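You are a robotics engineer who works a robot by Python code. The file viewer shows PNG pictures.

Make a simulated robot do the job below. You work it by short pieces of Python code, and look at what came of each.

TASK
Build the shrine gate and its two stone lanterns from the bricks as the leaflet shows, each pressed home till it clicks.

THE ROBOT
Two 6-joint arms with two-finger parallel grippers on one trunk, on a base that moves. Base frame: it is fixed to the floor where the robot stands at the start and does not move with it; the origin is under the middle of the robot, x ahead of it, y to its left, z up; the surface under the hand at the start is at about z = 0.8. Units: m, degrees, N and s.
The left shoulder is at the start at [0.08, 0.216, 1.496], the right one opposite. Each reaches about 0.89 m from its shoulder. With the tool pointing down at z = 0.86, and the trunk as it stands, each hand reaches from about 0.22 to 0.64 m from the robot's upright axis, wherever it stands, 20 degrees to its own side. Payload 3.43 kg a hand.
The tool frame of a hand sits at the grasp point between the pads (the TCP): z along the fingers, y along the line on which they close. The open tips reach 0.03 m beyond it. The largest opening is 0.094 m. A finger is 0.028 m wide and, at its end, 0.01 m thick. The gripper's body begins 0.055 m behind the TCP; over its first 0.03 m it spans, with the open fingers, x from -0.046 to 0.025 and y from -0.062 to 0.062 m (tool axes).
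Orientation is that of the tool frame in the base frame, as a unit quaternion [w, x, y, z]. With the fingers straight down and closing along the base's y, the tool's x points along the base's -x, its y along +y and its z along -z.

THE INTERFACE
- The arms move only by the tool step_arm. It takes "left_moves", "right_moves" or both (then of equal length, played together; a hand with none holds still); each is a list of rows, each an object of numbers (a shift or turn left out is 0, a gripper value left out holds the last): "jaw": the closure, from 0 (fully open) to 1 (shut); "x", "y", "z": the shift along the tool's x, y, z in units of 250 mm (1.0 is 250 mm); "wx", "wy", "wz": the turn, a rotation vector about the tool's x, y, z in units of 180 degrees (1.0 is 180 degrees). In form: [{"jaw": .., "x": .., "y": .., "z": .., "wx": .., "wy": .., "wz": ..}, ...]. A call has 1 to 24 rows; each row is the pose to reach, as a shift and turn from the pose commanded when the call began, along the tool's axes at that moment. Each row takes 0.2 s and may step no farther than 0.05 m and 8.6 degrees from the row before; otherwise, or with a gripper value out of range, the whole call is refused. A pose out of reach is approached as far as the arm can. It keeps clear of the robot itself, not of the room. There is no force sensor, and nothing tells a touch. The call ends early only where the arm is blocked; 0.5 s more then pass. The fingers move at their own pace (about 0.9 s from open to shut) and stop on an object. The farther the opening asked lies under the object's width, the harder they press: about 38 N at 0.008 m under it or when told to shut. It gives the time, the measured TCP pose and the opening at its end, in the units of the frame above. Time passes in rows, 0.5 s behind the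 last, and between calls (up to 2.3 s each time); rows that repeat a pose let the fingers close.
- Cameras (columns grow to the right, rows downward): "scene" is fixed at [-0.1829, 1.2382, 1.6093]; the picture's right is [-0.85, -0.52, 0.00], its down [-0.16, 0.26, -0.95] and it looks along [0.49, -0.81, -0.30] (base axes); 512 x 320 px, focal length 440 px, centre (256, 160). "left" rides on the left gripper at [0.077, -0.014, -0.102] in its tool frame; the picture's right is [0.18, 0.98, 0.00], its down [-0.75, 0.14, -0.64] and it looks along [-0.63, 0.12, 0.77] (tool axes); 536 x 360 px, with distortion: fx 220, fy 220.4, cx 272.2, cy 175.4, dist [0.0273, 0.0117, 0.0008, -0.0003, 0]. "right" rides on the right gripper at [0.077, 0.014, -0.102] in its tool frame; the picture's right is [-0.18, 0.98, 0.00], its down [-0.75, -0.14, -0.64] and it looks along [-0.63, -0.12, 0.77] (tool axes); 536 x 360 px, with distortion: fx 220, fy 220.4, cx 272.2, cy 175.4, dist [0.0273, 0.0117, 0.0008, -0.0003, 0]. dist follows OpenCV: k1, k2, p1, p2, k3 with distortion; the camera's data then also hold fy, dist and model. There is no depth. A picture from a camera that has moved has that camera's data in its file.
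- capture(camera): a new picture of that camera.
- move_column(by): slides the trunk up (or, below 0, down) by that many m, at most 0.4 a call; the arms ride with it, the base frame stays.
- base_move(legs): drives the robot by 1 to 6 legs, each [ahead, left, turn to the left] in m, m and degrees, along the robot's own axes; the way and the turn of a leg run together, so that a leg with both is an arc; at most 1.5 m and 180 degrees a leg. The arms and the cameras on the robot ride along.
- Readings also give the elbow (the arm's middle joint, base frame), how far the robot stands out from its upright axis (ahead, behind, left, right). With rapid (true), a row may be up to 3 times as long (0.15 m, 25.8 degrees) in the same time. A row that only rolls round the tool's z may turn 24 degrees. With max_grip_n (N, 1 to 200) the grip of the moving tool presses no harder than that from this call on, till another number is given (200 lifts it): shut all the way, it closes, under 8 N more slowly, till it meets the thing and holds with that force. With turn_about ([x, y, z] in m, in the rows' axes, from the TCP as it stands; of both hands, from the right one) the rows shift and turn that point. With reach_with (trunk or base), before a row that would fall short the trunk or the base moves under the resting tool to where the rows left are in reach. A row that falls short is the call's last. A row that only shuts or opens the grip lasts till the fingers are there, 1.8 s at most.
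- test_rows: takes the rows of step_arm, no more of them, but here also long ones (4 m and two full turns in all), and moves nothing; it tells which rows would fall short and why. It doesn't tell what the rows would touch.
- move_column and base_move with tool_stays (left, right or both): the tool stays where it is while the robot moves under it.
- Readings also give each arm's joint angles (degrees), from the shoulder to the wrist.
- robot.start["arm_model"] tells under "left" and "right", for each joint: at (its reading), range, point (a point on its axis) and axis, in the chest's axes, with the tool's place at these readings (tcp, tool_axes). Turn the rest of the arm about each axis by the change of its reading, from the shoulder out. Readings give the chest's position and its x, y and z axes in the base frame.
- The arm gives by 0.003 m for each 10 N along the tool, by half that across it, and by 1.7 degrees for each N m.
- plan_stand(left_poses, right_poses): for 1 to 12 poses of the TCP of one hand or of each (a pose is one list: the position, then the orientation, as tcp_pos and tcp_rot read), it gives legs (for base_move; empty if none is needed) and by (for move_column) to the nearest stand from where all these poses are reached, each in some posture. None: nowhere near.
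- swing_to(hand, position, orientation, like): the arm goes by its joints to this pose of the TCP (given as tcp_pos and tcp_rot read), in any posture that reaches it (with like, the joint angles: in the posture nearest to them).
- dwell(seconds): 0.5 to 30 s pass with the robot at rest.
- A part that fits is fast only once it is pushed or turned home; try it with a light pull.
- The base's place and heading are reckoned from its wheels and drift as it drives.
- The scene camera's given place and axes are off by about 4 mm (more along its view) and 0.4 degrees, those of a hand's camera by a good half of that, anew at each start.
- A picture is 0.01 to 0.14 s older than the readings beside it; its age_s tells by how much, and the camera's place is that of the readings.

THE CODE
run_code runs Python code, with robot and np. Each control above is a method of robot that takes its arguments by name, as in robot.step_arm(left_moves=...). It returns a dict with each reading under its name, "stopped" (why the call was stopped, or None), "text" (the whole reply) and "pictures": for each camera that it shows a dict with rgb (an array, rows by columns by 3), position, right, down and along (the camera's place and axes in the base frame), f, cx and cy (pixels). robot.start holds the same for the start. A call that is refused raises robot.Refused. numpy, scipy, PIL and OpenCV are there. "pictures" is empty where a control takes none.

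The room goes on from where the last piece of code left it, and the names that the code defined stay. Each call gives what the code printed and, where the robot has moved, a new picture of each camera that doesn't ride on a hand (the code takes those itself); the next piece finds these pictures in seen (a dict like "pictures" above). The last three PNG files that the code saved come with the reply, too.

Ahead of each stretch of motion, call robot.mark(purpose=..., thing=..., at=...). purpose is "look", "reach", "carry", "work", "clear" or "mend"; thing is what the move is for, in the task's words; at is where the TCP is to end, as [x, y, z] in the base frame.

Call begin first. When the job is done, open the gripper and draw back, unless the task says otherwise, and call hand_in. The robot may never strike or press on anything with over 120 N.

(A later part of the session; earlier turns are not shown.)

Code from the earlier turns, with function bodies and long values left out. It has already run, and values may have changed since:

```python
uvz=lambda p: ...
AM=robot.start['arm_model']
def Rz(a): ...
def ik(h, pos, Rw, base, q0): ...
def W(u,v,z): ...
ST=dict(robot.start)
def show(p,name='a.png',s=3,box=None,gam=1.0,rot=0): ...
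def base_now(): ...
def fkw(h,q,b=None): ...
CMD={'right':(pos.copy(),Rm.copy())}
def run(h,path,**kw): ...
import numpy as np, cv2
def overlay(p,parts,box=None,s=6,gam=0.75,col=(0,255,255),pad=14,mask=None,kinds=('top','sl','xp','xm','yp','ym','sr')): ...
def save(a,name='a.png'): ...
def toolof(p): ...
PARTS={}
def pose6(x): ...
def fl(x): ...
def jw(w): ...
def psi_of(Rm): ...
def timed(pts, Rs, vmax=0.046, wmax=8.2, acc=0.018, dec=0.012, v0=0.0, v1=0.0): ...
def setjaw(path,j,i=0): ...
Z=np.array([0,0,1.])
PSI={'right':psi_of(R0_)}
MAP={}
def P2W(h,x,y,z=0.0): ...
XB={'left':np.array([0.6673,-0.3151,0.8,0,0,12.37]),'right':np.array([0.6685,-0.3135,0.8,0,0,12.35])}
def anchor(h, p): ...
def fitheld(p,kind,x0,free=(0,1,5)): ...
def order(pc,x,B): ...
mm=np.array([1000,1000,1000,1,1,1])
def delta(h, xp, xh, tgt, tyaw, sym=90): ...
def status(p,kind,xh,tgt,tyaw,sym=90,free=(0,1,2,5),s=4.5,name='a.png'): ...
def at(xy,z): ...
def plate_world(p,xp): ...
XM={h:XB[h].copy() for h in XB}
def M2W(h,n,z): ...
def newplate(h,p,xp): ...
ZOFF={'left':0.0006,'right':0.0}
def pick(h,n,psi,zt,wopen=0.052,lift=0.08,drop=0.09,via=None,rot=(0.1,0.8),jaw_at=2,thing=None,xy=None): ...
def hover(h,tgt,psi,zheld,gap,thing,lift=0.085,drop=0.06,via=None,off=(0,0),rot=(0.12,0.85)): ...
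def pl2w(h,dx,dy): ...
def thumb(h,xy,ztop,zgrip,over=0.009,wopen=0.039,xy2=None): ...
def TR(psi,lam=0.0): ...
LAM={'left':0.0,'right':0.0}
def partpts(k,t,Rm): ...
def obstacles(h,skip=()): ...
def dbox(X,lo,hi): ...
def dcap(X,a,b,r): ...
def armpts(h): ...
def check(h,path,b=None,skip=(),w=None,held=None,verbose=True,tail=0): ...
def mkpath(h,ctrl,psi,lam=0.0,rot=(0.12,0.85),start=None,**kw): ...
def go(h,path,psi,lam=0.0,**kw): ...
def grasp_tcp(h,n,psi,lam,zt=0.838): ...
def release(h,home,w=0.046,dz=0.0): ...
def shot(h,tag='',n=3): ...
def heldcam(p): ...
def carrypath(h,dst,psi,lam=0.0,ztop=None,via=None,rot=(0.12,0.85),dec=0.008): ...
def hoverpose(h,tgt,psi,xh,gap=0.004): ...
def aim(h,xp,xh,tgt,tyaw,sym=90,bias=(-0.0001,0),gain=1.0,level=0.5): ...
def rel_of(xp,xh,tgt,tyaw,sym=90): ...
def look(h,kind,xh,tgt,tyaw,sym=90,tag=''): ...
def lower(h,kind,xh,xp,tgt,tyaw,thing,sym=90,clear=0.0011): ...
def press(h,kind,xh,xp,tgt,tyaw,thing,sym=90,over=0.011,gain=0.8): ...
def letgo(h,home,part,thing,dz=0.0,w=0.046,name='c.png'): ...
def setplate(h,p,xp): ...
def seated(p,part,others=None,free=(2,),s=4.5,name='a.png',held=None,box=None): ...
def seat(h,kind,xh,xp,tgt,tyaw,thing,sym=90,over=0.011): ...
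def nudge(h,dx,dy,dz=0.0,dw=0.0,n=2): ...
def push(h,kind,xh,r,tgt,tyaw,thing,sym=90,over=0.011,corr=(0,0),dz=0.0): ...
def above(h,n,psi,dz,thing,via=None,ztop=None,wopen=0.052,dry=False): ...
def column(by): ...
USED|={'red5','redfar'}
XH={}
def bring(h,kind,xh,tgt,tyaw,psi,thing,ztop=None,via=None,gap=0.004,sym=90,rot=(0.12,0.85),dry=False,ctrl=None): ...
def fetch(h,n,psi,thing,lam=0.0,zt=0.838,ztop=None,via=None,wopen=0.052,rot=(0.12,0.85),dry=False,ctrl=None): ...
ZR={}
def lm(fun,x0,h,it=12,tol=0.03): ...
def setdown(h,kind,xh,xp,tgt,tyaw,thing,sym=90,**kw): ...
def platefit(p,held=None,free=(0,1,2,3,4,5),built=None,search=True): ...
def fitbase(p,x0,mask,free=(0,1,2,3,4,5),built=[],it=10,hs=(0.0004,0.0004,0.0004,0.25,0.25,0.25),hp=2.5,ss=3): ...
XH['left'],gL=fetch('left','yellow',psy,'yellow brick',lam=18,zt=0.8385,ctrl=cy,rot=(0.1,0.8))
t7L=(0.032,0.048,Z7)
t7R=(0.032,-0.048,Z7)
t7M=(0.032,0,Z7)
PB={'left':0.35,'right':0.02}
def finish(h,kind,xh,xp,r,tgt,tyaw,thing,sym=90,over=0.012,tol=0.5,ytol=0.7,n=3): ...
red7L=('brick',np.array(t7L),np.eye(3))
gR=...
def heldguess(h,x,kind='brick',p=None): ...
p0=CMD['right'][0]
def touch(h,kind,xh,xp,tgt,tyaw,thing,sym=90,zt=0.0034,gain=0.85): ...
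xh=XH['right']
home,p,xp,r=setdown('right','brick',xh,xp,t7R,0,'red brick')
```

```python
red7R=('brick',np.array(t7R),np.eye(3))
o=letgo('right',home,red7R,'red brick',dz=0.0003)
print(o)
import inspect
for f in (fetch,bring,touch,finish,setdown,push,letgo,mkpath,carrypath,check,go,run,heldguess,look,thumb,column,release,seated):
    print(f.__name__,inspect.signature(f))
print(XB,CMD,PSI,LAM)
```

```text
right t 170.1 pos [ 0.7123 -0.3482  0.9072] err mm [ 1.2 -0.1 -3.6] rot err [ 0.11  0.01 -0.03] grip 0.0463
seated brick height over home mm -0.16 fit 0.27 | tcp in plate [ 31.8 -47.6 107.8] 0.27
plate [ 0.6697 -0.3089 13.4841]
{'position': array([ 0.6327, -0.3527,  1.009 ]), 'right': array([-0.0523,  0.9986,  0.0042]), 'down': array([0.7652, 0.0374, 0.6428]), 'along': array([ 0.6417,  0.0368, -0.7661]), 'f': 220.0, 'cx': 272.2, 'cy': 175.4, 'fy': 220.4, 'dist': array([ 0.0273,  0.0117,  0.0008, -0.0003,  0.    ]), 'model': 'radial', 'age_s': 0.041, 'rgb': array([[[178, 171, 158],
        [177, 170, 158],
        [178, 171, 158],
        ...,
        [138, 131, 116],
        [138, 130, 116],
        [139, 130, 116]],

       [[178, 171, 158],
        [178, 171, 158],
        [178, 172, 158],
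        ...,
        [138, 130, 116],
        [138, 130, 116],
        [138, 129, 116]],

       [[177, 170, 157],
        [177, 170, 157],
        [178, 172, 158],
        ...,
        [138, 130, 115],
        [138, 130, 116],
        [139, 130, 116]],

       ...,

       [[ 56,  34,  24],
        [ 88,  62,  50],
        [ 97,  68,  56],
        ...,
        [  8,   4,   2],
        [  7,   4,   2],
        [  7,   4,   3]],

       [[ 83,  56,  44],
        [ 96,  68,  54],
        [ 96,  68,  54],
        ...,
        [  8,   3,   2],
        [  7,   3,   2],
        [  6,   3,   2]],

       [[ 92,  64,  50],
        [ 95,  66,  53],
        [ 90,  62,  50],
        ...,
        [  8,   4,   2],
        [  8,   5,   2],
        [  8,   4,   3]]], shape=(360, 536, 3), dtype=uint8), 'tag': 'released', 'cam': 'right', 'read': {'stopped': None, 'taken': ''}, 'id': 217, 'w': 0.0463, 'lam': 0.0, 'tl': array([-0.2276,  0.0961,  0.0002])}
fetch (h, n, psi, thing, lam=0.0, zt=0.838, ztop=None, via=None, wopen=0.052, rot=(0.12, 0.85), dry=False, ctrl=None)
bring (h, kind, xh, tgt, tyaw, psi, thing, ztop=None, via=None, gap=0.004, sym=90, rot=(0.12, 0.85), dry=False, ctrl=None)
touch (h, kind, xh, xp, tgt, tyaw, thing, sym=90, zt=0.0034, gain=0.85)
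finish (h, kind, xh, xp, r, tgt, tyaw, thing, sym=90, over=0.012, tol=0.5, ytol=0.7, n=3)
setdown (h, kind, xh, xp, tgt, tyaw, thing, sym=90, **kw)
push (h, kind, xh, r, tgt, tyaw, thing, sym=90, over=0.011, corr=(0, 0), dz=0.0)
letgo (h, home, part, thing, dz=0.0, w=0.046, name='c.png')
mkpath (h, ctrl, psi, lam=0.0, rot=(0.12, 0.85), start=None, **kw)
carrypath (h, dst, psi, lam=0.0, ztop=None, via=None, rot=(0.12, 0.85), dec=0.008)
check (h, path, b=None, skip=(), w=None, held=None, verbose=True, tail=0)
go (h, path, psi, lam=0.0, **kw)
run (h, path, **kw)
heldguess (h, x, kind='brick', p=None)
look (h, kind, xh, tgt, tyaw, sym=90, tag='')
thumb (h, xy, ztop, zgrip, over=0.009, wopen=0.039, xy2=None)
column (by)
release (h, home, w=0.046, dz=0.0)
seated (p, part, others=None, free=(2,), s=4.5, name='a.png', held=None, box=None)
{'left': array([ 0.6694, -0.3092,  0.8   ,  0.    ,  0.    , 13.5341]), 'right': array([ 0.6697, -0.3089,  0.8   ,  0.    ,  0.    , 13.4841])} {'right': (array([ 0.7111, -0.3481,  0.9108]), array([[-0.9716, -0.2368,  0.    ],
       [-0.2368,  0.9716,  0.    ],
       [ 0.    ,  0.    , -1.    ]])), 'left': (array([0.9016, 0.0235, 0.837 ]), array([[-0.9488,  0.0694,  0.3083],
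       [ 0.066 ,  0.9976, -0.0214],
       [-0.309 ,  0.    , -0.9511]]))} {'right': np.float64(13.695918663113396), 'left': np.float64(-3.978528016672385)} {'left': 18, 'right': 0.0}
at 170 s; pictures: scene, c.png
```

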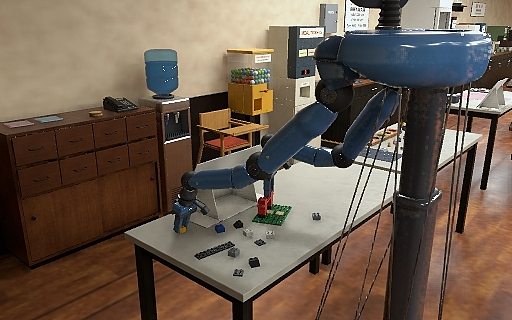

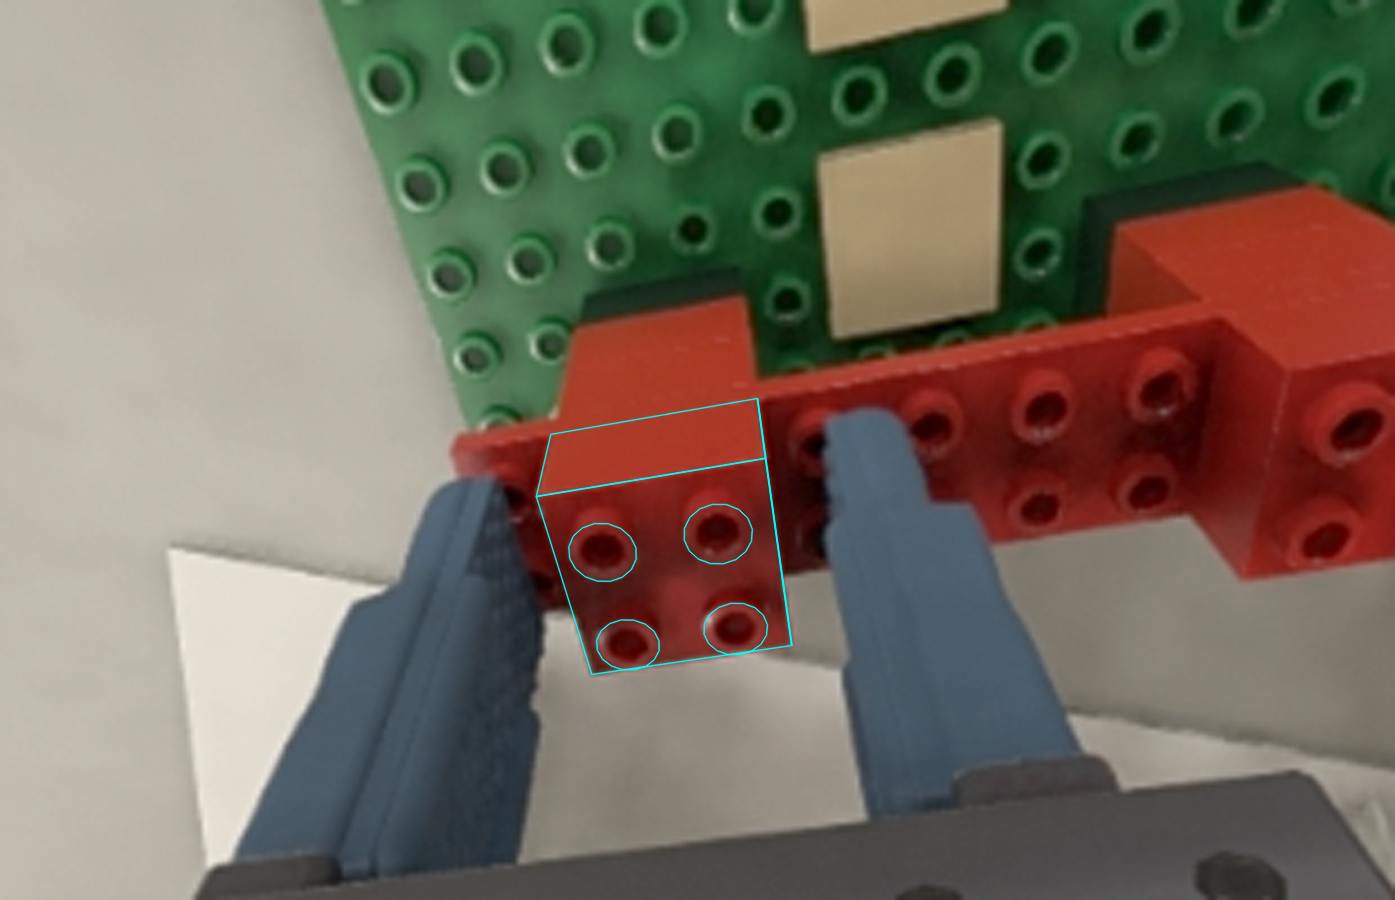

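```python
h='right';psG2=MAP['grey2'][2]+XM[h][5];tg=grasp_tcp(h,'grey2',psG2,0,0.838);print(tg,psG2)
pathR=carrypath(h,tg+Z*0.04,psG2,0,ztop=0.965,dec=0.02);pathR=setjaw(pathR,jw(0.052),2)
print(check(h,pathR))
for p,Rm,j in pathR: print(p.round(3),j)
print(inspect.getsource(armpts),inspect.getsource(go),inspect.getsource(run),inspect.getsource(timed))
```

```text
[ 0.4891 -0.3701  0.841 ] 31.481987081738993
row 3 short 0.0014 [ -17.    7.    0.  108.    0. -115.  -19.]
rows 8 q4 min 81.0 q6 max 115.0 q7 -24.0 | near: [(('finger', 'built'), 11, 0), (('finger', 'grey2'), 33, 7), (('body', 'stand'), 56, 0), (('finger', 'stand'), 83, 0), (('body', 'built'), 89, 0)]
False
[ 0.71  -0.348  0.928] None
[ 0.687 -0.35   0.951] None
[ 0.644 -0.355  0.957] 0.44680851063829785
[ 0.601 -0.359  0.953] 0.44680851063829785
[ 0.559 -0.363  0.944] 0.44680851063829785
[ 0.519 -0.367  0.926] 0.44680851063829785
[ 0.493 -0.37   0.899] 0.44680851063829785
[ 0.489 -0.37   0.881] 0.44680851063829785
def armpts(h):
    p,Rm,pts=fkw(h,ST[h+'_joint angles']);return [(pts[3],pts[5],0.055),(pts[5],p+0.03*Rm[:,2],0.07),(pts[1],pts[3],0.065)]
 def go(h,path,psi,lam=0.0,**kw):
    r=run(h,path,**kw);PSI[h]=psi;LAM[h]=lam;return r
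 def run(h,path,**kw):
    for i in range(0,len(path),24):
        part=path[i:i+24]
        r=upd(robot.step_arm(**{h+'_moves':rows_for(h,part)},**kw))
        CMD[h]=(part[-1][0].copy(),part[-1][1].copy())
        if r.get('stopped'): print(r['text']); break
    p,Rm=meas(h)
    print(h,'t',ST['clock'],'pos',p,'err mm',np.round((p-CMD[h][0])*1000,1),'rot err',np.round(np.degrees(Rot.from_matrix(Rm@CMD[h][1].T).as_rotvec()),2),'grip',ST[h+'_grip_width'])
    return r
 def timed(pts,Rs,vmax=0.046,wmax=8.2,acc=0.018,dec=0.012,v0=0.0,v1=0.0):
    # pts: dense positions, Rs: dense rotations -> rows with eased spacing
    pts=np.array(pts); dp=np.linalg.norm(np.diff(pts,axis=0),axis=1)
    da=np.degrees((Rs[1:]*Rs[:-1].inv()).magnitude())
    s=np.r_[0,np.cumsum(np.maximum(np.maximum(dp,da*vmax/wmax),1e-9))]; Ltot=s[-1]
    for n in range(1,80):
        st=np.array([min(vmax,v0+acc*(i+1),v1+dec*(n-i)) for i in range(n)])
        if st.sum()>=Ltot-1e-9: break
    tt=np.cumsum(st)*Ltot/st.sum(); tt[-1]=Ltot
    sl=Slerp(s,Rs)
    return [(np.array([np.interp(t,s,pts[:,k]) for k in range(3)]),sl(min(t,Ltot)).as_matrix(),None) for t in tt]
at 170 s; pictures: none, as the robot has not moved
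```

```python
h='right';p0=CMD[h][0];dst=tg+Z*0.04
pathR=mkpath(h,[p0,p0+Z*0.035,at(p0[:2]*0.75+dst[:2]*0.25,0.945),at(dst[:2],0.92),dst],psG2,0,dec=0.02);pathR=setjaw(pathR,jw(0.052),2)
ok=check(h,pathR);print(ok)
for p,Rm,j in pathR: print(p.round(3),j)
if ok:
    robot.mark(purpose='clear',thing='red brick',at=fl(dst))
    go(h,pathR,psG2,0)
    p=shot(h,'over grey2');show(p,'b.png',2)
h='left'
xhL=heldguess('left',XH['left'],p=gL)
psY=XB[h][5]-90
path=bring(h,'brick',xhL,t7M,0,psY,'yellow brick',ctrl=[CMD[h][0]+Z*0.045,W(0.84,0.20,0.90),W(0.72,0.21,0.92),W(0.70,0.0,0.95)],dry=True)
for p,Rm,j in path: print(uvz(p).round(3),round(psi_of(Rm)))
```

```text
rows 7 q4 min 82.0 q6 max 111.3 q7 -24.0 | near: [(('finger', 'built'), 9, 0), (('finger', 'grey2'), 33, 6), (('body', 'stand'), 61, 0), (('body', 'built'), 87, 0), (('finger', 'stand'), 88, 0)]
True
[ 0.704 -0.349  0.926] None
[ 0.67  -0.352  0.935] None
[ 0.624 -0.357  0.933] 0.44680851063829785
[ 0.579 -0.361  0.926] 0.44680851063829785
[ 0.535 -0.366  0.914] 0.44680851063829785
[ 0.5   -0.369  0.897] 0.44680851063829785
[ 0.489 -0.37   0.881] 0.44680851063829785
right t 172.0 pos [ 0.4911 -0.3717  0.8775] err mm [ 2.  -1.6 -3.5] rot err [ 0.19  0.17 -0.27] grip 0.0525
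held taken as [  8.7201  -0.2525 -38.9045   0.       0.      90.08  ]
rows 16 q4 min 45.0 q6 max 98.5 q7 -43.0 | near: [(('held', 'built'), 5, 12), (('finger', 'built'), 13, 13), (('body', 'stand'), 37, 0), (('held', 'blue'), 62, 5), (('body', 'built'), 67, 15)]
[0.881 0.181 0.853] -4
[0.862 0.184 0.875] -8
[0.837 0.181 0.89 ] -15
[0.813 0.171 0.9  ] -23
[0.792 0.153 0.909] -30
[0.772 0.129 0.918] -38
[0.756 0.098 0.925] -46
[0.743 0.059 0.932] -53
[0.734 0.018 0.938] -60
[ 0.73  -0.025  0.942] -66
[ 0.729 -0.068  0.944] -71
[ 0.731 -0.105  0.944] -75
[ 0.734 -0.134  0.94 ] -76
[ 0.737 -0.155  0.933] -76
[ 0.739 -0.166  0.923] -76
[ 0.739 -0.167  0.916] -76
at 172 s; pictures: scene, b.png
```

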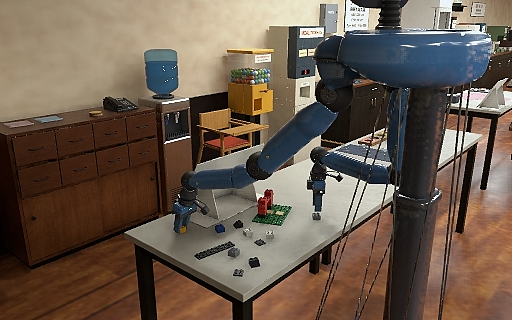

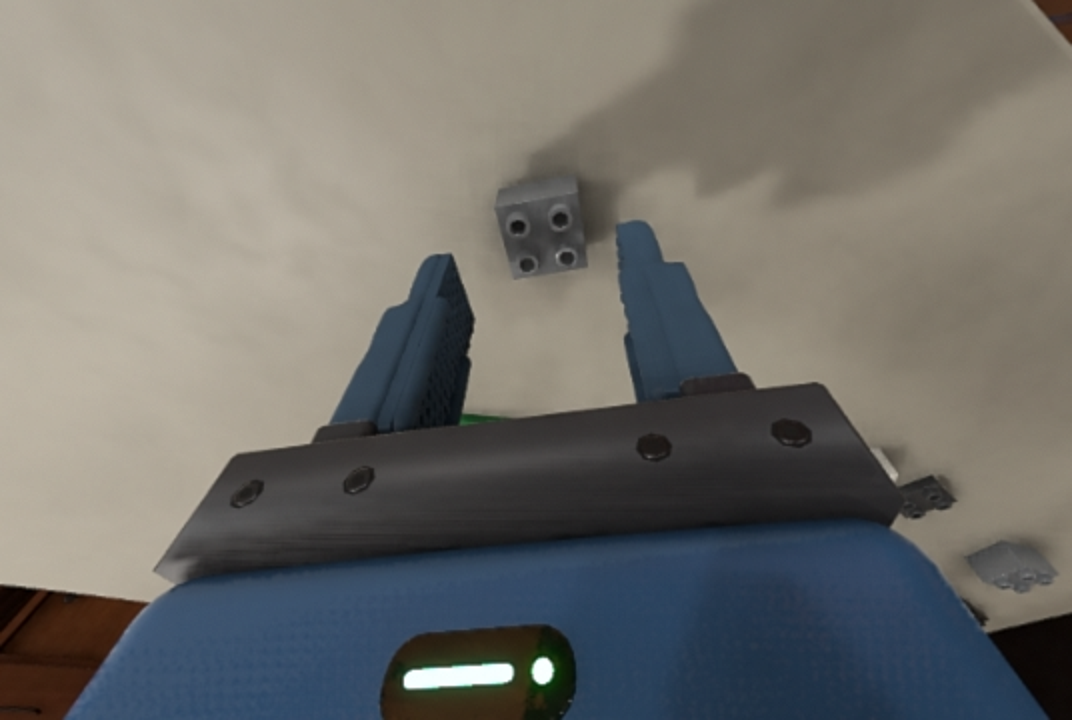

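```python
h='left';d0=hoverpose(h,t7M,psY,xhL)
ctrl=[CMD[h][0]+Z*0.045,W(0.84,0.20,0.90),W(0.72,0.21,0.92),W(0.70,0.0,0.965),at(d0[:2],0.975)]
path=bring(h,'brick',xhL,t7M,0,psY,'yellow brick',ctrl=ctrl,dry=True)
for p,Rm,j in path[-7:]: print(uvz(p).round(3),round(psi_of(Rm)))
p,xp,r,xf=bring(h,'brick',xhL,t7M,0,psY,'yellow brick',ctrl=ctrl)
```

```text
rows 15 q4 min 46.0 q6 max 98.8 q7 -43.0 | near: [(('held', 'built'), 19, 12), (('finger', 'built'), 24, 12), (('body', 'stand'), 37, 0), (('held', 'blue'), 64, 4), (('body', 'built'), 67, 14)]
[ 0.732 -0.038  0.954] -58
[ 0.731 -0.081  0.958] -65
[ 0.733 -0.119  0.958] -71
[ 0.736 -0.149  0.953] -76
[ 0.739 -0.165  0.939] -76
[ 0.739 -0.167  0.924] -76
[ 0.739 -0.167  0.916] -76
rows 15 q4 min 46.0 q6 max 98.8 q7 -43.0 | near: [(('held', 'built'), 19, 12), (('finger', 'built'), 24, 12), (('body', 'stand'), 37, 0), (('held', 'blue'), 64, 4), (('body', 'built'), 67, 14)]
left t 175.4 pos [ 0.6991 -0.2926  0.9186] err mm [0.4 0.6 2.4] rot err [ 0.06 -0.06  0.05] grip 0.0301
held over plate [  8.8243  -0.129  -38.9952   0.       0.      90.0153] 0.38 before [  8.7201  -0.2525 -38.9045   0.       0.      90.08  ]
hover rel mm [0.21 0.18 8.57] yaw 0.3 tilt [-0.32  0.3 ] fit 0.33 plate [ 0.6683 -0.3094  0.8    13.2932]
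at 175 s; pictures: scene, a.png
```

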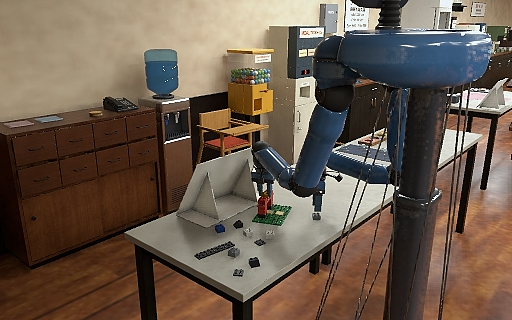

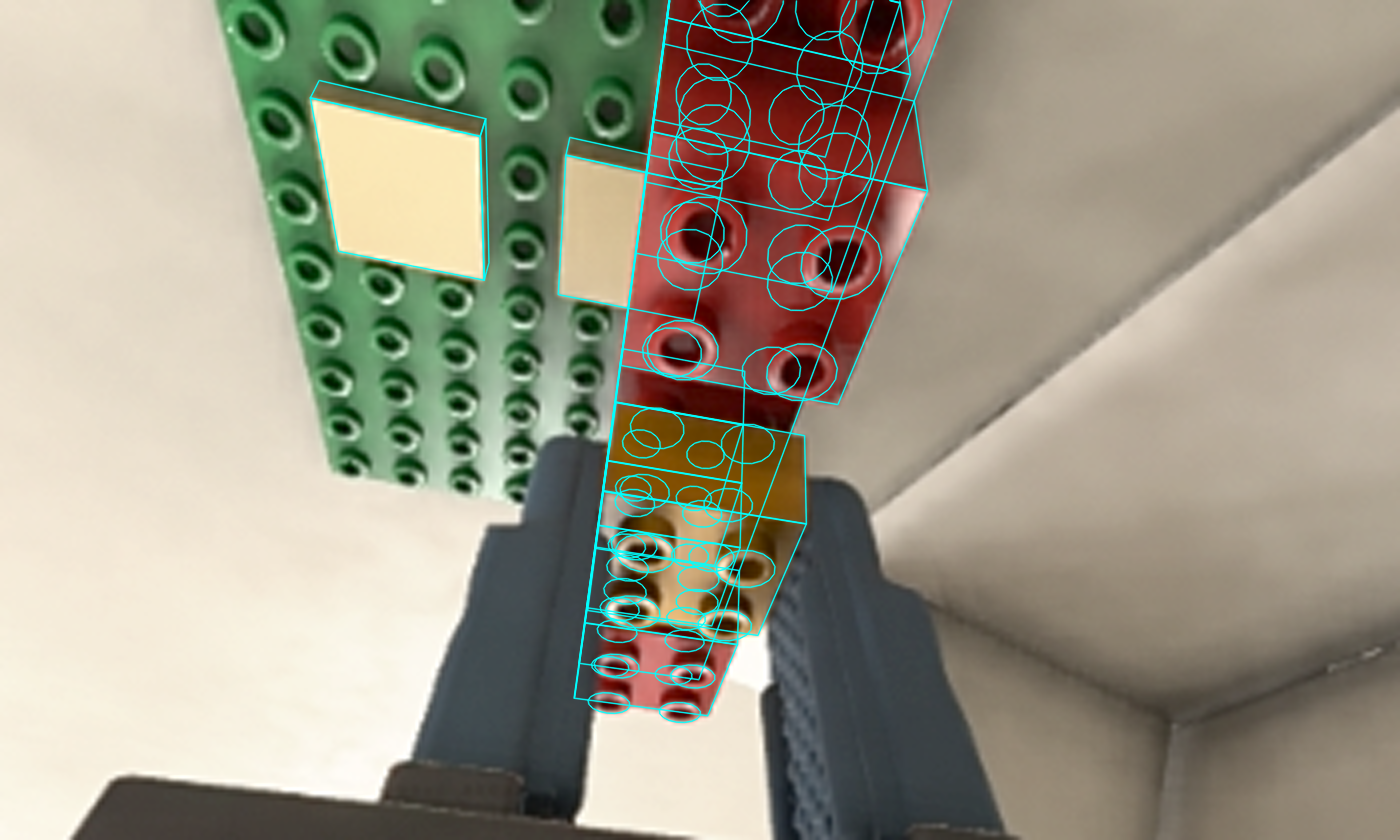

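```python
def push(h,kind,xh,r,tgt,tyaw,thing,sym=90,over=0.011,corr=(0,0),dz=0.0):
    home=CMD[h][0]-Z*(r[2]/1000+dz)+pl2w(h,corr[0]/1000,corr[1]/1000);ps=PSI[h]
    s,c=np.sin(np.radians(LAM[h])),np.cos(np.radians(LAM[h]));k=s*c/(1+c*c)
    robot.mark(purpose='work',thing=thing,at=fl(home))
    zs=[z for z in(0.003,0.0,-over*0.45,-over) if z<r[2]/1000+dz-0.0008]
    go(h,[(home+Z*z+Rz(ps)@[0.8*k*max(-z,0),0,0],TR(ps,LAM[h]),None) for z in zs],ps,LAM[h])
    p,xp,r,pp,pc=look(h,kind,xh,tgt,tyaw,sym,'pressed')
    save(overlay(pc,pp[-1:]+[(kind,*pose6(xh))],box=(100,10,450,220),s=4))
    return home,p,xp,r
home,p,xp,r=setdown('left','brick',xhL,xp,t7M,0,'yellow brick')
```

```text
shift mm [ 0.0107 -0.553  -8.6599] turn -0.31 tilt [-0.32  0.3 ]
left t 176.2 pos [ 0.7008 -0.2933  0.9131] err mm [2.  0.4 2.2] rot err [-0.08 -0.24  0.37] grip 0.0301
touch rel mm [ 0.34 -0.47  3.42] yaw 0.31 tilt [-0.23  0.34] fit 0.32 plate [ 0.6683 -0.3083  0.7999 13.3108]
   error [0.4  0.37] 0.31
left t 176.8 pos [ 0.6988 -0.294   0.912 ] err mm [0.3 0.1 1.1] rot err [-0.08 -0.24  0.37] grip 0.0301
slid rel mm [-0.13 -0.9   3.44] yaw 0.35 tilt [-0.25  0.33] fit 0.32 plate [ 0.6672 -0.3077  0.7989 13.3047]
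   error [-0.07 -0.07] 0.35
left t 177.8 pos [ 0.6982 -0.293   0.907 ] err mm [-0.7  2.5 11.8] rot err [-0.32 -0.24  0.04] grip 0.0301
pressed rel mm [ 0.09 -0.86 -0.58] yaw 0.07 tilt [-0.07  0.54] fit 0.32 plate [ 0.6672 -0.3088  0.7995 13.4157]
at 178 s; pictures: scene, a.png
```

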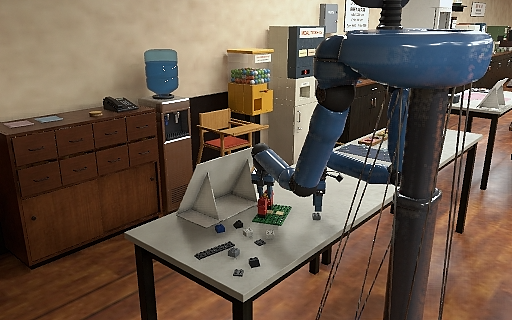

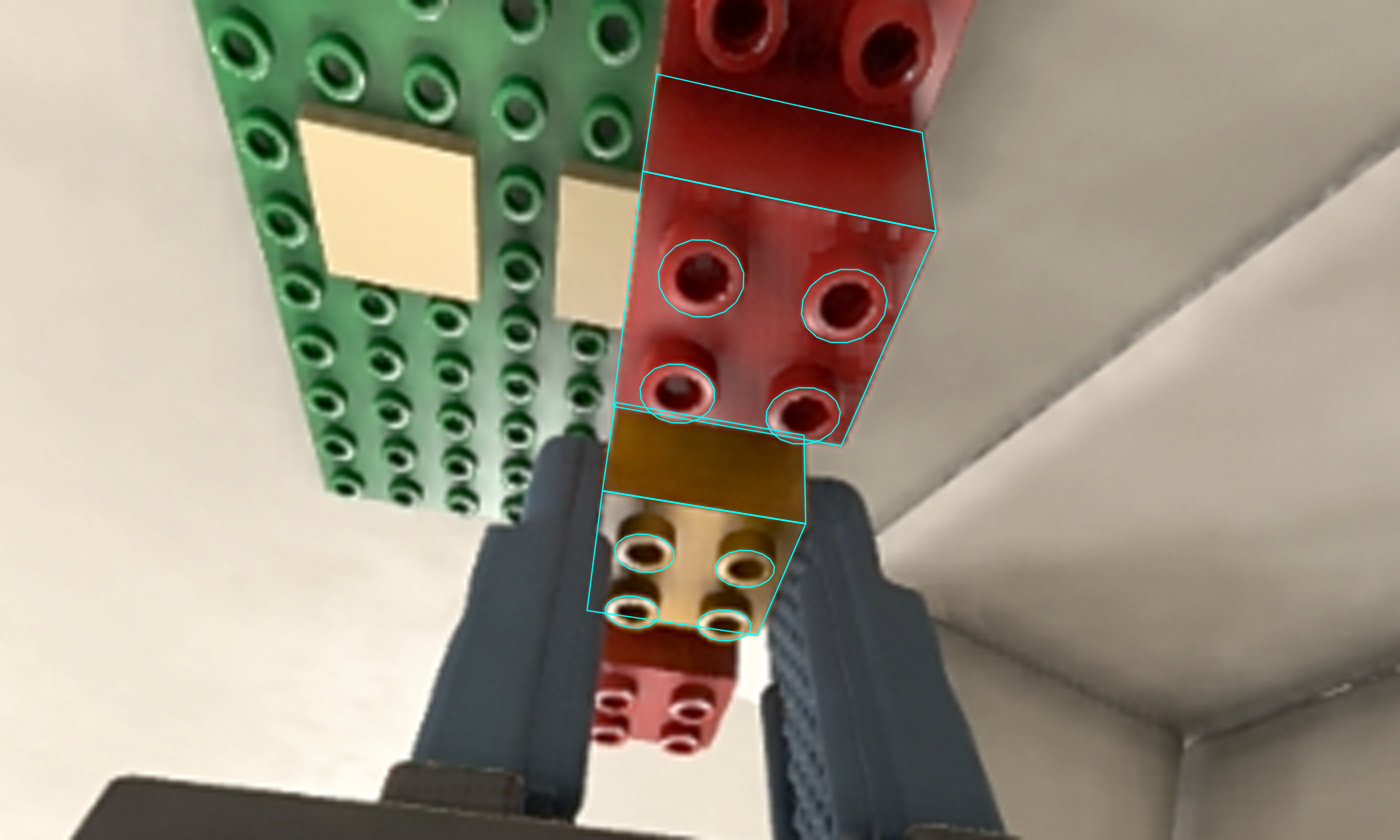

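```python
yel=('brick',np.array(t7M),np.eye(3))
o=letgo('left',home,yel,'yellow brick',dz=0.0)
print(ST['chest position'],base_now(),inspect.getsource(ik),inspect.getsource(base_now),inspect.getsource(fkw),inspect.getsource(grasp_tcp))
print(PARTS['blackbeam'],PARTS['slope1'])
```

```text
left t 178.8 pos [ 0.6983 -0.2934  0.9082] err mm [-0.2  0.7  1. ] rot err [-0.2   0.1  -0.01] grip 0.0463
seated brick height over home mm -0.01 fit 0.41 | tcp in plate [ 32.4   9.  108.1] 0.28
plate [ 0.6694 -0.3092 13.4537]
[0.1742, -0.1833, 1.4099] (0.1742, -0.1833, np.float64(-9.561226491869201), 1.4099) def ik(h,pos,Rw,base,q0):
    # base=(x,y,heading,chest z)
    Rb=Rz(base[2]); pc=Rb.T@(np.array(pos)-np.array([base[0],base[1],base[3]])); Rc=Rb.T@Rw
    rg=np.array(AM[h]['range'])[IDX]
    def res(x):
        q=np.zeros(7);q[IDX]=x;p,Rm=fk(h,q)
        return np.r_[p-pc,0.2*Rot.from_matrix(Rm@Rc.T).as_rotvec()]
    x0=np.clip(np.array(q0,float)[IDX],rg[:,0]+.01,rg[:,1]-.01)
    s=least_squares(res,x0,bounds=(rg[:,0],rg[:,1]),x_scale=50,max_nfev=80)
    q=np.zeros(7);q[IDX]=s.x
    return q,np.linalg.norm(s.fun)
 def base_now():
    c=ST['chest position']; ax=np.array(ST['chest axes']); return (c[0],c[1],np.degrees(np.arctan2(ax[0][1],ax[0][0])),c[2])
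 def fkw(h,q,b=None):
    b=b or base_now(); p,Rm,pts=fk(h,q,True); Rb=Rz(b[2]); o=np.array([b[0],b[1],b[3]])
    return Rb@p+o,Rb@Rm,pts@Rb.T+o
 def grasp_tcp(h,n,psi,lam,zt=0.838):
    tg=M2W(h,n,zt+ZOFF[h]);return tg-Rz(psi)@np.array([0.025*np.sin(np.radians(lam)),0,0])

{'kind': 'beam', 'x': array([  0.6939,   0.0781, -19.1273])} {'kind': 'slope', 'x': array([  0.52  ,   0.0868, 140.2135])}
at 179 s; pictures: scene, c.png
```

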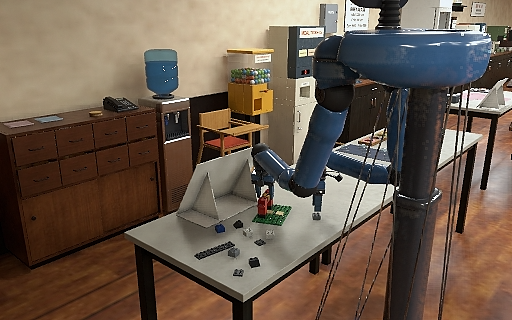

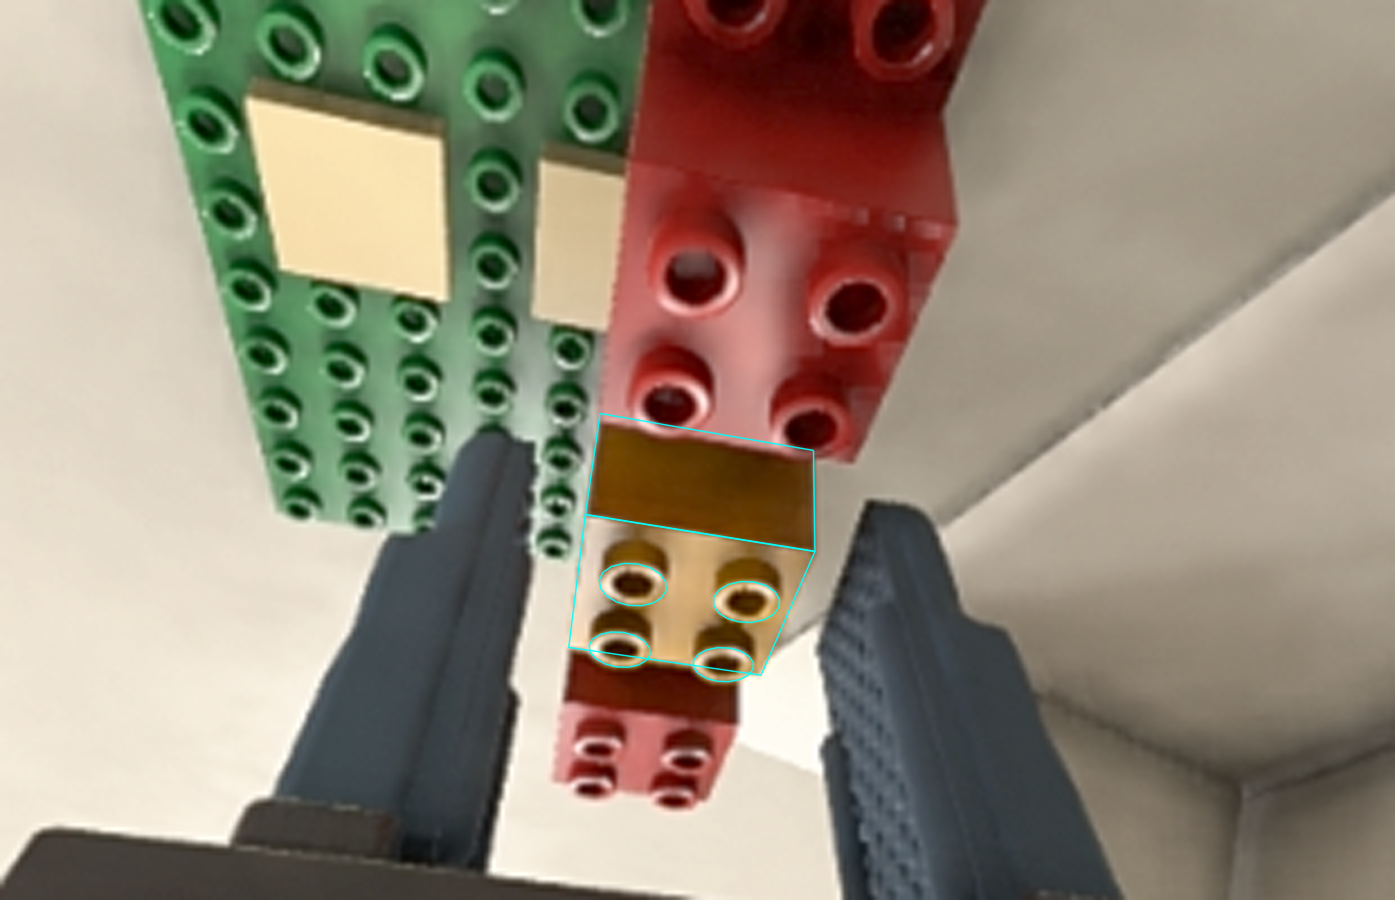

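```python
print(AM['left']['range'])
h='left';b0=base_now();q0=np.array(ST['left_joint angles'],float);print(q0)
def tq(h,p,psi,cz,lam=0):
    b=(b0[0],b0[1],b0[2],cz);q,e=ik(h,p,TR(psi,lam),b,ST[h+'_joint angles']);return np.round(q[[3,5,6]]).tolist(),round(e*1000,1)
for cz in (1.41,1.45,1.47):
    print('chest',cz)
    print(' beam pick',tq(h,M2W(h,'blackbeam',0.8316),-109.4,cz),tq(h,M2W(h,'blackbeam',0.93),-109.4,cz))
    print(' beam place',tq(h,P2W(h,0.032,0,0.0896+0.0316),-76.6,cz),tq(h,P2W(h,0.032,0,0.0896+0.0316+0.04),-76.6,cz))
    print(' slope1',tq(h,M2W(h,'slope1',0.838),-39.7,cz),tq(h,M2W(h,'slope1',0.92),-39.7,cz))
    print(' slope2',tq(h,M2W(h,'slope2',0.838),58.6,cz),tq(h,M2W(h,'slope2',0.95),58.6,cz))
    for y in(-0.048,0.048): print(' slope place',y,tq(h,P2W(h,0.032,y,0.096+0.038),-76.6,cz),tq(h,P2W(h,0.032,y,0.096+0.038+0.04),-76.6,cz))
    print(' lantern L',tq(h,P2W(h,-0.048,0.08,0.0064+0.038),13.4,cz),tq(h,P2W(h,-0.048,0.08,0.0448+0.0316+0.04),13.4,cz))
    print(' lantern R',tq('right',P2W(h,-0.048,-0.08,0.0064+0.038),13.4,cz),tq('right',P2W(h,-0.048,-0.08,0.0448+0.0316+0.04),13.4,cz))
for n in ('blackbeam','grey1','slope1','slope2','white1','white2','dg1','dg2','blue'): print(n,M2W('left',n,0.8),uvz(M2W('left',n,0.8)).round(3),round(MAP[n][2]+XM['left'][5],1))
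```

```text
[[-107.0, 107.0], [-66.0, 124.0], [0.0, 0.0], [2.0, 147.0], [-164.0, 164.0], [-115.0, 115.0], [-172.0, 172.0]]
[-22.5  18.    0.   83.5  12.7 -88.5 -43.6]
chest 1.41
 beam pick ([84.0, -93.0, -118.0], np.float64(0.0)) ([100.0, -110.0, -118.0], np.float64(0.0))
 beam place ([72.0, -100.0, -39.0], np.float64(0.0)) ([78.0, -107.0, -39.0], np.float64(0.0))
 slope1 ([113.0, -95.0, -56.0], np.float64(0.0)) ([126.0, -110.0, -56.0], np.float64(0.0))
 slope2 ([71.0, -90.0, 77.0], np.float64(0.0)) ([90.0, -110.0, 77.0], np.float64(0.0))
 slope place -0.048 ([62.0, -97.0, -36.0], np.float64(0.0)) ([68.0, -104.0, -36.0], np.float64(0.0))
 slope place 0.048 ([84.0, -106.0, -43.0], np.float64(0.0)) ([89.0, -113.0, -43.0], np.float64(0.0))
 lantern L ([87.0, -95.0, 53.0], np.float64(0.0)) ([99.0, -108.0, 53.0], np.float64(0.0))
 lantern R ([84.0, -95.0, -12.0], np.float64(0.0)) ([95.0, -107.0, -12.0], np.float64(0.0))
chest 1.45
 beam pick ([76.0, -85.0, -118.0], np.float64(0.0)) ([94.0, -103.0, -118.0], np.float64(0.0))
 beam place ([65.0, -93.0, -39.0], np.float64(0.0)) ([72.0, -100.0, -39.0], np.float64(0.0))
 slope1 ([105.0, -88.0, -56.0], np.float64(0.0)) ([120.0, -102.0, -56.0], np.float64(0.0))
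 slope2 ([62.0, -82.0, 77.0], np.float64(0.0)) ([84.0, -103.0, 77.0], np.float64(0.0))
 slope place -0.048 ([54.0, -90.0, -36.0], np.float64(0.0)) ([62.0, -97.0, -36.0], np.float64(0.0))
 slope place 0.048 ([78.0, -99.0, -43.0], np.float64(0.0)) ([84.0, -106.0, -43.0], np.float64(0.0))
 lantern L ([79.0, -88.0, 53.0], np.float64(0.0)) ([93.0, -101.0, 53.0], np.float64(0.0))
 lantern R ([75.0, -87.0, -12.0], np.float64(0.0)) ([89.0, -100.0, -12.0], np.float64(0.0))
chest 1.47
 beam pick ([71.0, -81.0, -118.0], np.float64(0.0)) ([91.0, -100.0, -118.0], np.float64(0.0))
 beam place ([61.0, -89.0, -39.0], np.float64(0.0)) ([69.0, -97.0, -39.0], np.float64(0.0))
 slope1 ([101.0, -84.0, -56.0], np.float64(0.0)) ([117.0, -99.0, -56.0], np.float64(0.0))
 slope2 ([56.0, -78.0, 77.0], np.float64(0.0)) ([81.0, -100.0, 77.0], np.float64(0.0))
 slope place -0.048 ([49.0, -86.0, -36.0], np.float64(0.0)) ([58.0, -94.0, -36.0], np.float64(0.0))
 slope place 0.048 ([75.0, -96.0, -43.0], np.float64(0.0)) ([81.0, -103.0, -43.0], np.float64(0.0))
 lantern L ([75.0, -84.0, 53.0], np.float64(0.0)) ([89.0, -97.0, 53.0], np.float64(0.0))
 lantern R ([71.0, -83.0, -12.0], np.float64(0.0)) ([86.0, -97.0, -12.0], np.float64(0.0))
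blackbeam [0.6955 0.0768 0.8   ] [0.672 0.196 0.8  ] -19.4
grey1 [0.621  0.0645 0.8   ] [0.6   0.171 0.8  ] 1.8
slope1 [0.5216 0.0857 0.8   ] [0.499 0.175 0.8  ] 140.3
slope2 [ 0.7338 -0.1352  0.8   ] [ 0.746 -0.006  0.8  ] 58.6
white1 [ 0.6603 -0.0957  0.8   ] [0.667 0.02  0.8  ] 60.7
white2 [ 0.5769 -0.1247  0.8   ] [ 0.59  -0.023  0.8  ] 32.7
dg1 [ 0.5849 -0.0594  0.8   ] [0.586 0.043 0.8  ] -21.3
dg2 [0.5385 0.1605 0.8   ] [0.502 0.252 0.8  ] 23.5
blue [ 0.7763 -0.0652  0.8   ] [0.776 0.071 0.8  ] -32.2
at 179 s; pictures: none, as the robot has not moved
```

```python
h='left'
robot.mark(purpose='clear',thing='yellow brick',at=fl(CMD[h][0]+Z*0.04))
column(0.04)
psB=MAP['blackbeam'][2]+XM[h][5]-90
tg=grasp_tcp(h,'blackbeam',psB,0,0.8316)
ctrl=[CMD[h][0]+[0,0.08,0.01],at(tg[:2],0.93)]
path=fetch(h,'blackbeam',psB,'black beam',zt=0.8316,wopen=0.047,ctrl=ctrl,dry=True)
for p,Rm,j in path: print(uvz(p).round(3),round(psi_of(Rm)),j)
print(ST['left_tcp_pos'],CMD['left'][0],ST['right_tcp_pos'],CMD['right'][0])
```

```text
column [0.1743, -0.1827, 1.4505] [0.6995, -0.293, 0.9476] [0.4892, -0.3735, 0.9159]
rows 14 q4 min 75.0 q6 max 101.4 q7 -118.0 | near: [(('finger', 'grey1'), 15, 13), (('finger', 'built'), 23, 1), (('body', 'grey1'), 62, 12), (('finger', 'white1'), 78, 5), (('body', 'stand'), 80, 0)]
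[ 0.736 -0.152  0.949] -77 None
[ 0.73  -0.119  0.949] -77 None
[ 0.722 -0.076  0.947] -79 0.5
[ 0.714 -0.034  0.944] -81 0.5
[0.707 0.008 0.938] -85 0.5
[0.699 0.05  0.932] -88 0.5
[0.691 0.091 0.922] -93 0.5
[0.684 0.131 0.909] -98 0.5
[0.678 0.164 0.893] -103 0.5
[0.673 0.186 0.873] -107 0.5
[0.672 0.195 0.852] -109 0.5
[0.672 0.196 0.838] -109 0.5
[0.672 0.196 0.83 ] -109 0.5
[0.672 0.196 0.83 ] -109 1.0
[0.6995, -0.293, 0.9476] [ 0.6985 -0.2941  0.9472] [0.4892, -0.3735, 0.9159] [ 0.4891 -0.3701  0.921 ]
at 180 s; pictures: scene
```

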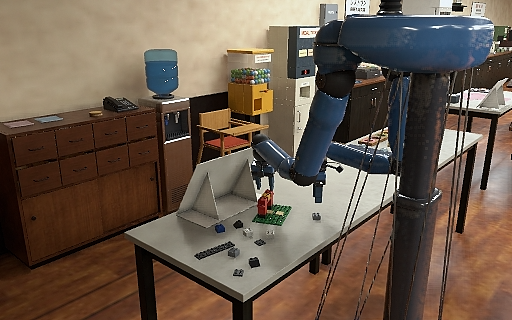

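```python
h='left';dst=tg+Z*0.010
path=setjaw(mkpath(h,[CMD[h][0]]+ctrl+[dst+Z*0.04,dst],psB,0,dec=0.010),jw(0.047),2)
assert check(h,path,skip=('blackbeam',))
robot.mark(purpose='reach',thing='black beam',at=fl(tg))
go(h,path,psB,0)
p=shot(h,'over blackbeam');zr=(toolof(p)[0][2]+ST[h+'_tcp_pos'][2])/2-0.8
x,sc,pt=fitheld(p,'beam',[0,0,-zr,0,0,90],(0,1,2,5));print(x*mm,sc,zr)
save(overlay(heldcam(p),[pt],s=3,pad=25),'b.png')
```

```text
rows 12 q4 min 77.0 q6 max 101.4 q7 -118.0 | near: [(('finger', 'grey1'), 21, 11), (('finger', 'built'), 23, 1), (('body', 'grey1'), 72, 11), (('finger', 'white1'), 79, 5), (('body', 'stand'), 80, 0)]
left t 182.8 pos [0.6956 0.0775 0.8408] err mm [0.1 0.7 0.7] rot err [0.12 0.23 0.07] grip 0.0463
[ -1.4069   1.0115 -41.6743   0.       0.      89.793 ] 0.40365296144589297 0.04104385686610268
at 183 s; pictures: scene, b.png
```

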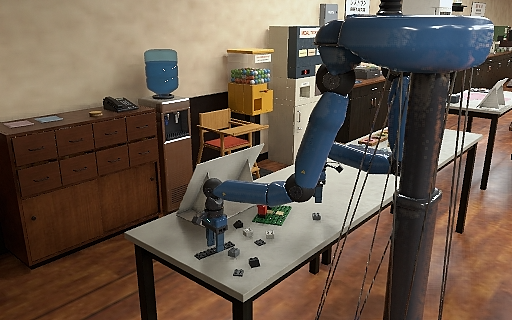

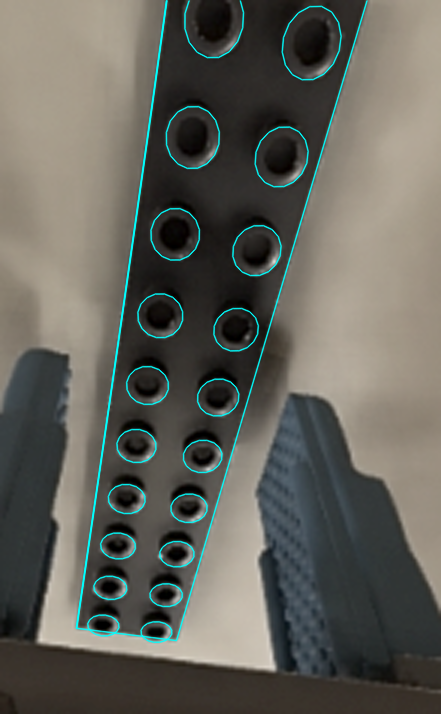

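```python
h='left';tg2=CMD[h][0]+Rz(psB)@[-0.001,0.001,0]-Z*0.0094;Rm=TR(psB)
go(h,[(tg2+Z*0.003,Rm,None),(tg2,Rm,None),(tg2,Rm,1.0)],psB,0);USED.add('blackbeam')
gL=p=shot(h,'grip blackbeam');zr=(toolof(p)[0][2]+ST[h+'_tcp_pos'][2])/2-0.8;ZR[h]=zr
x,sc,pt=fitheld(p,'beam',[0,0,-zr,0,0,90],(0,1,2,5));print(x*mm,sc,zr);XH[h]=x
save(overlay(heldcam(p),[pt],s=3,pad=25),'b.png')
xhL=heldguess(h,x,'beam',p)
t8=(0.032,0,0.0896);psP=XB[h][5]-90
d0=hoverpose(h,t8,psP,xhL);print(d0)
ctrl=[CMD[h][0]+Z*0.11,at(CMD[h][0][:2]*0.7+d0[:2]*0.3,0.975),at(d0[:2],0.975)]
path=bring(h,'beam',xhL,t8,0,psP,'black beam',ctrl=ctrl,sym=180,dry=True)
for p,Rm,j in path: print(uvz(p).round(3),round(psi_of(Rm)),j)
```

```text
left t 184.3 pos [0.6967 0.0786 0.8322] err mm [-0.   1.2  1.5] rot err [0.12 0.23 0.07] grip 0.0305
[ -0.5078  -0.1121 -32.119    0.       0.      89.8206] 0.43287765051635785 0.03158027616412429
held taken as [ -0.8708  -0.232  -31.2496   0.       0.      90.08  ]
[ 0.7009 -0.3025  0.9277]
rows 14 q4 min 66.0 q6 max 107.5 q7 -39.0 | near: [(('held', 'built'), 25, 11), (('finger', 'built'), 27, 11), (('finger', 'grey1'), 31, 0), (('held', 'grey1'), 31, 0), (('arm', 'arm'), 50, 13)]
[0.673 0.196 0.848] -109 None
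[0.675 0.185 0.879] -109 None
[0.68  0.157 0.911] -107 None
[0.687 0.119 0.932] -104 None
[0.695 0.079 0.945] -101 None
[0.703 0.038 0.955] -98 None
[ 0.711 -0.004  0.962] -94 None
[ 0.718 -0.047  0.966] -90 None
[ 0.726 -0.089  0.968] -86 None
[ 0.733 -0.126  0.967] -82 None
[ 0.739 -0.155  0.962] -79 None
[ 0.742 -0.173  0.95 ] -77 None
[ 0.743 -0.176  0.935] -77 None
[ 0.743 -0.176  0.928] -77 None
at 184 s; pictures: scene, b.png
```

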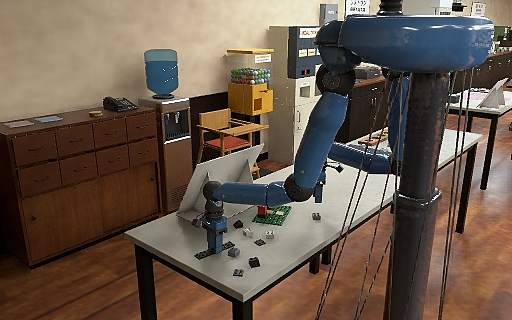

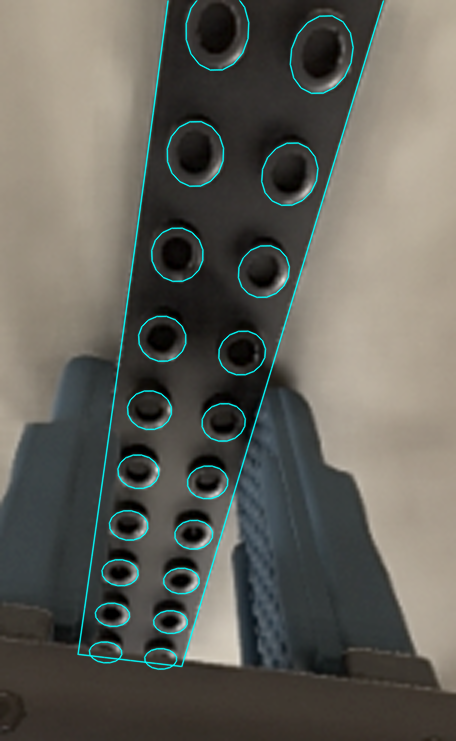

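```python
xhL[5]=89.9
p,xp,r,xf=bring('left','beam',xhL,t8,0,psP,'black beam',ctrl=ctrl,sym=180)
show(p,'b.png',2)
```

```text
rows 14 q4 min 66.0 q6 max 107.5 q7 -39.0 | near: [(('held', 'built'), 25, 11), (('finger', 'built'), 27, 11), (('finger', 'grey1'), 31, 0), (('held', 'grey1'), 31, 0), (('arm', 'arm'), 50, 13)]
left t 187.5 pos [ 0.7015 -0.3019  0.9261] err mm [ 0.6  0.6 -1.6] rot err [-0.02  0.16  0.03] grip 0.0305
held over plate [ -0.702   -0.234  -31.7849   0.       0.      89.8255] 0.52 before [ -0.8708  -0.232  -31.2496   0.       0.      89.9   ]
hover rel mm [ 0.73 -0.13  6.48] yaw -0.12 tilt [ 0.02 -0.02] fit 0.2 plate [ 0.667  -0.3092  0.8    13.3685]
at 188 s; pictures: scene, a.png, b.png
```

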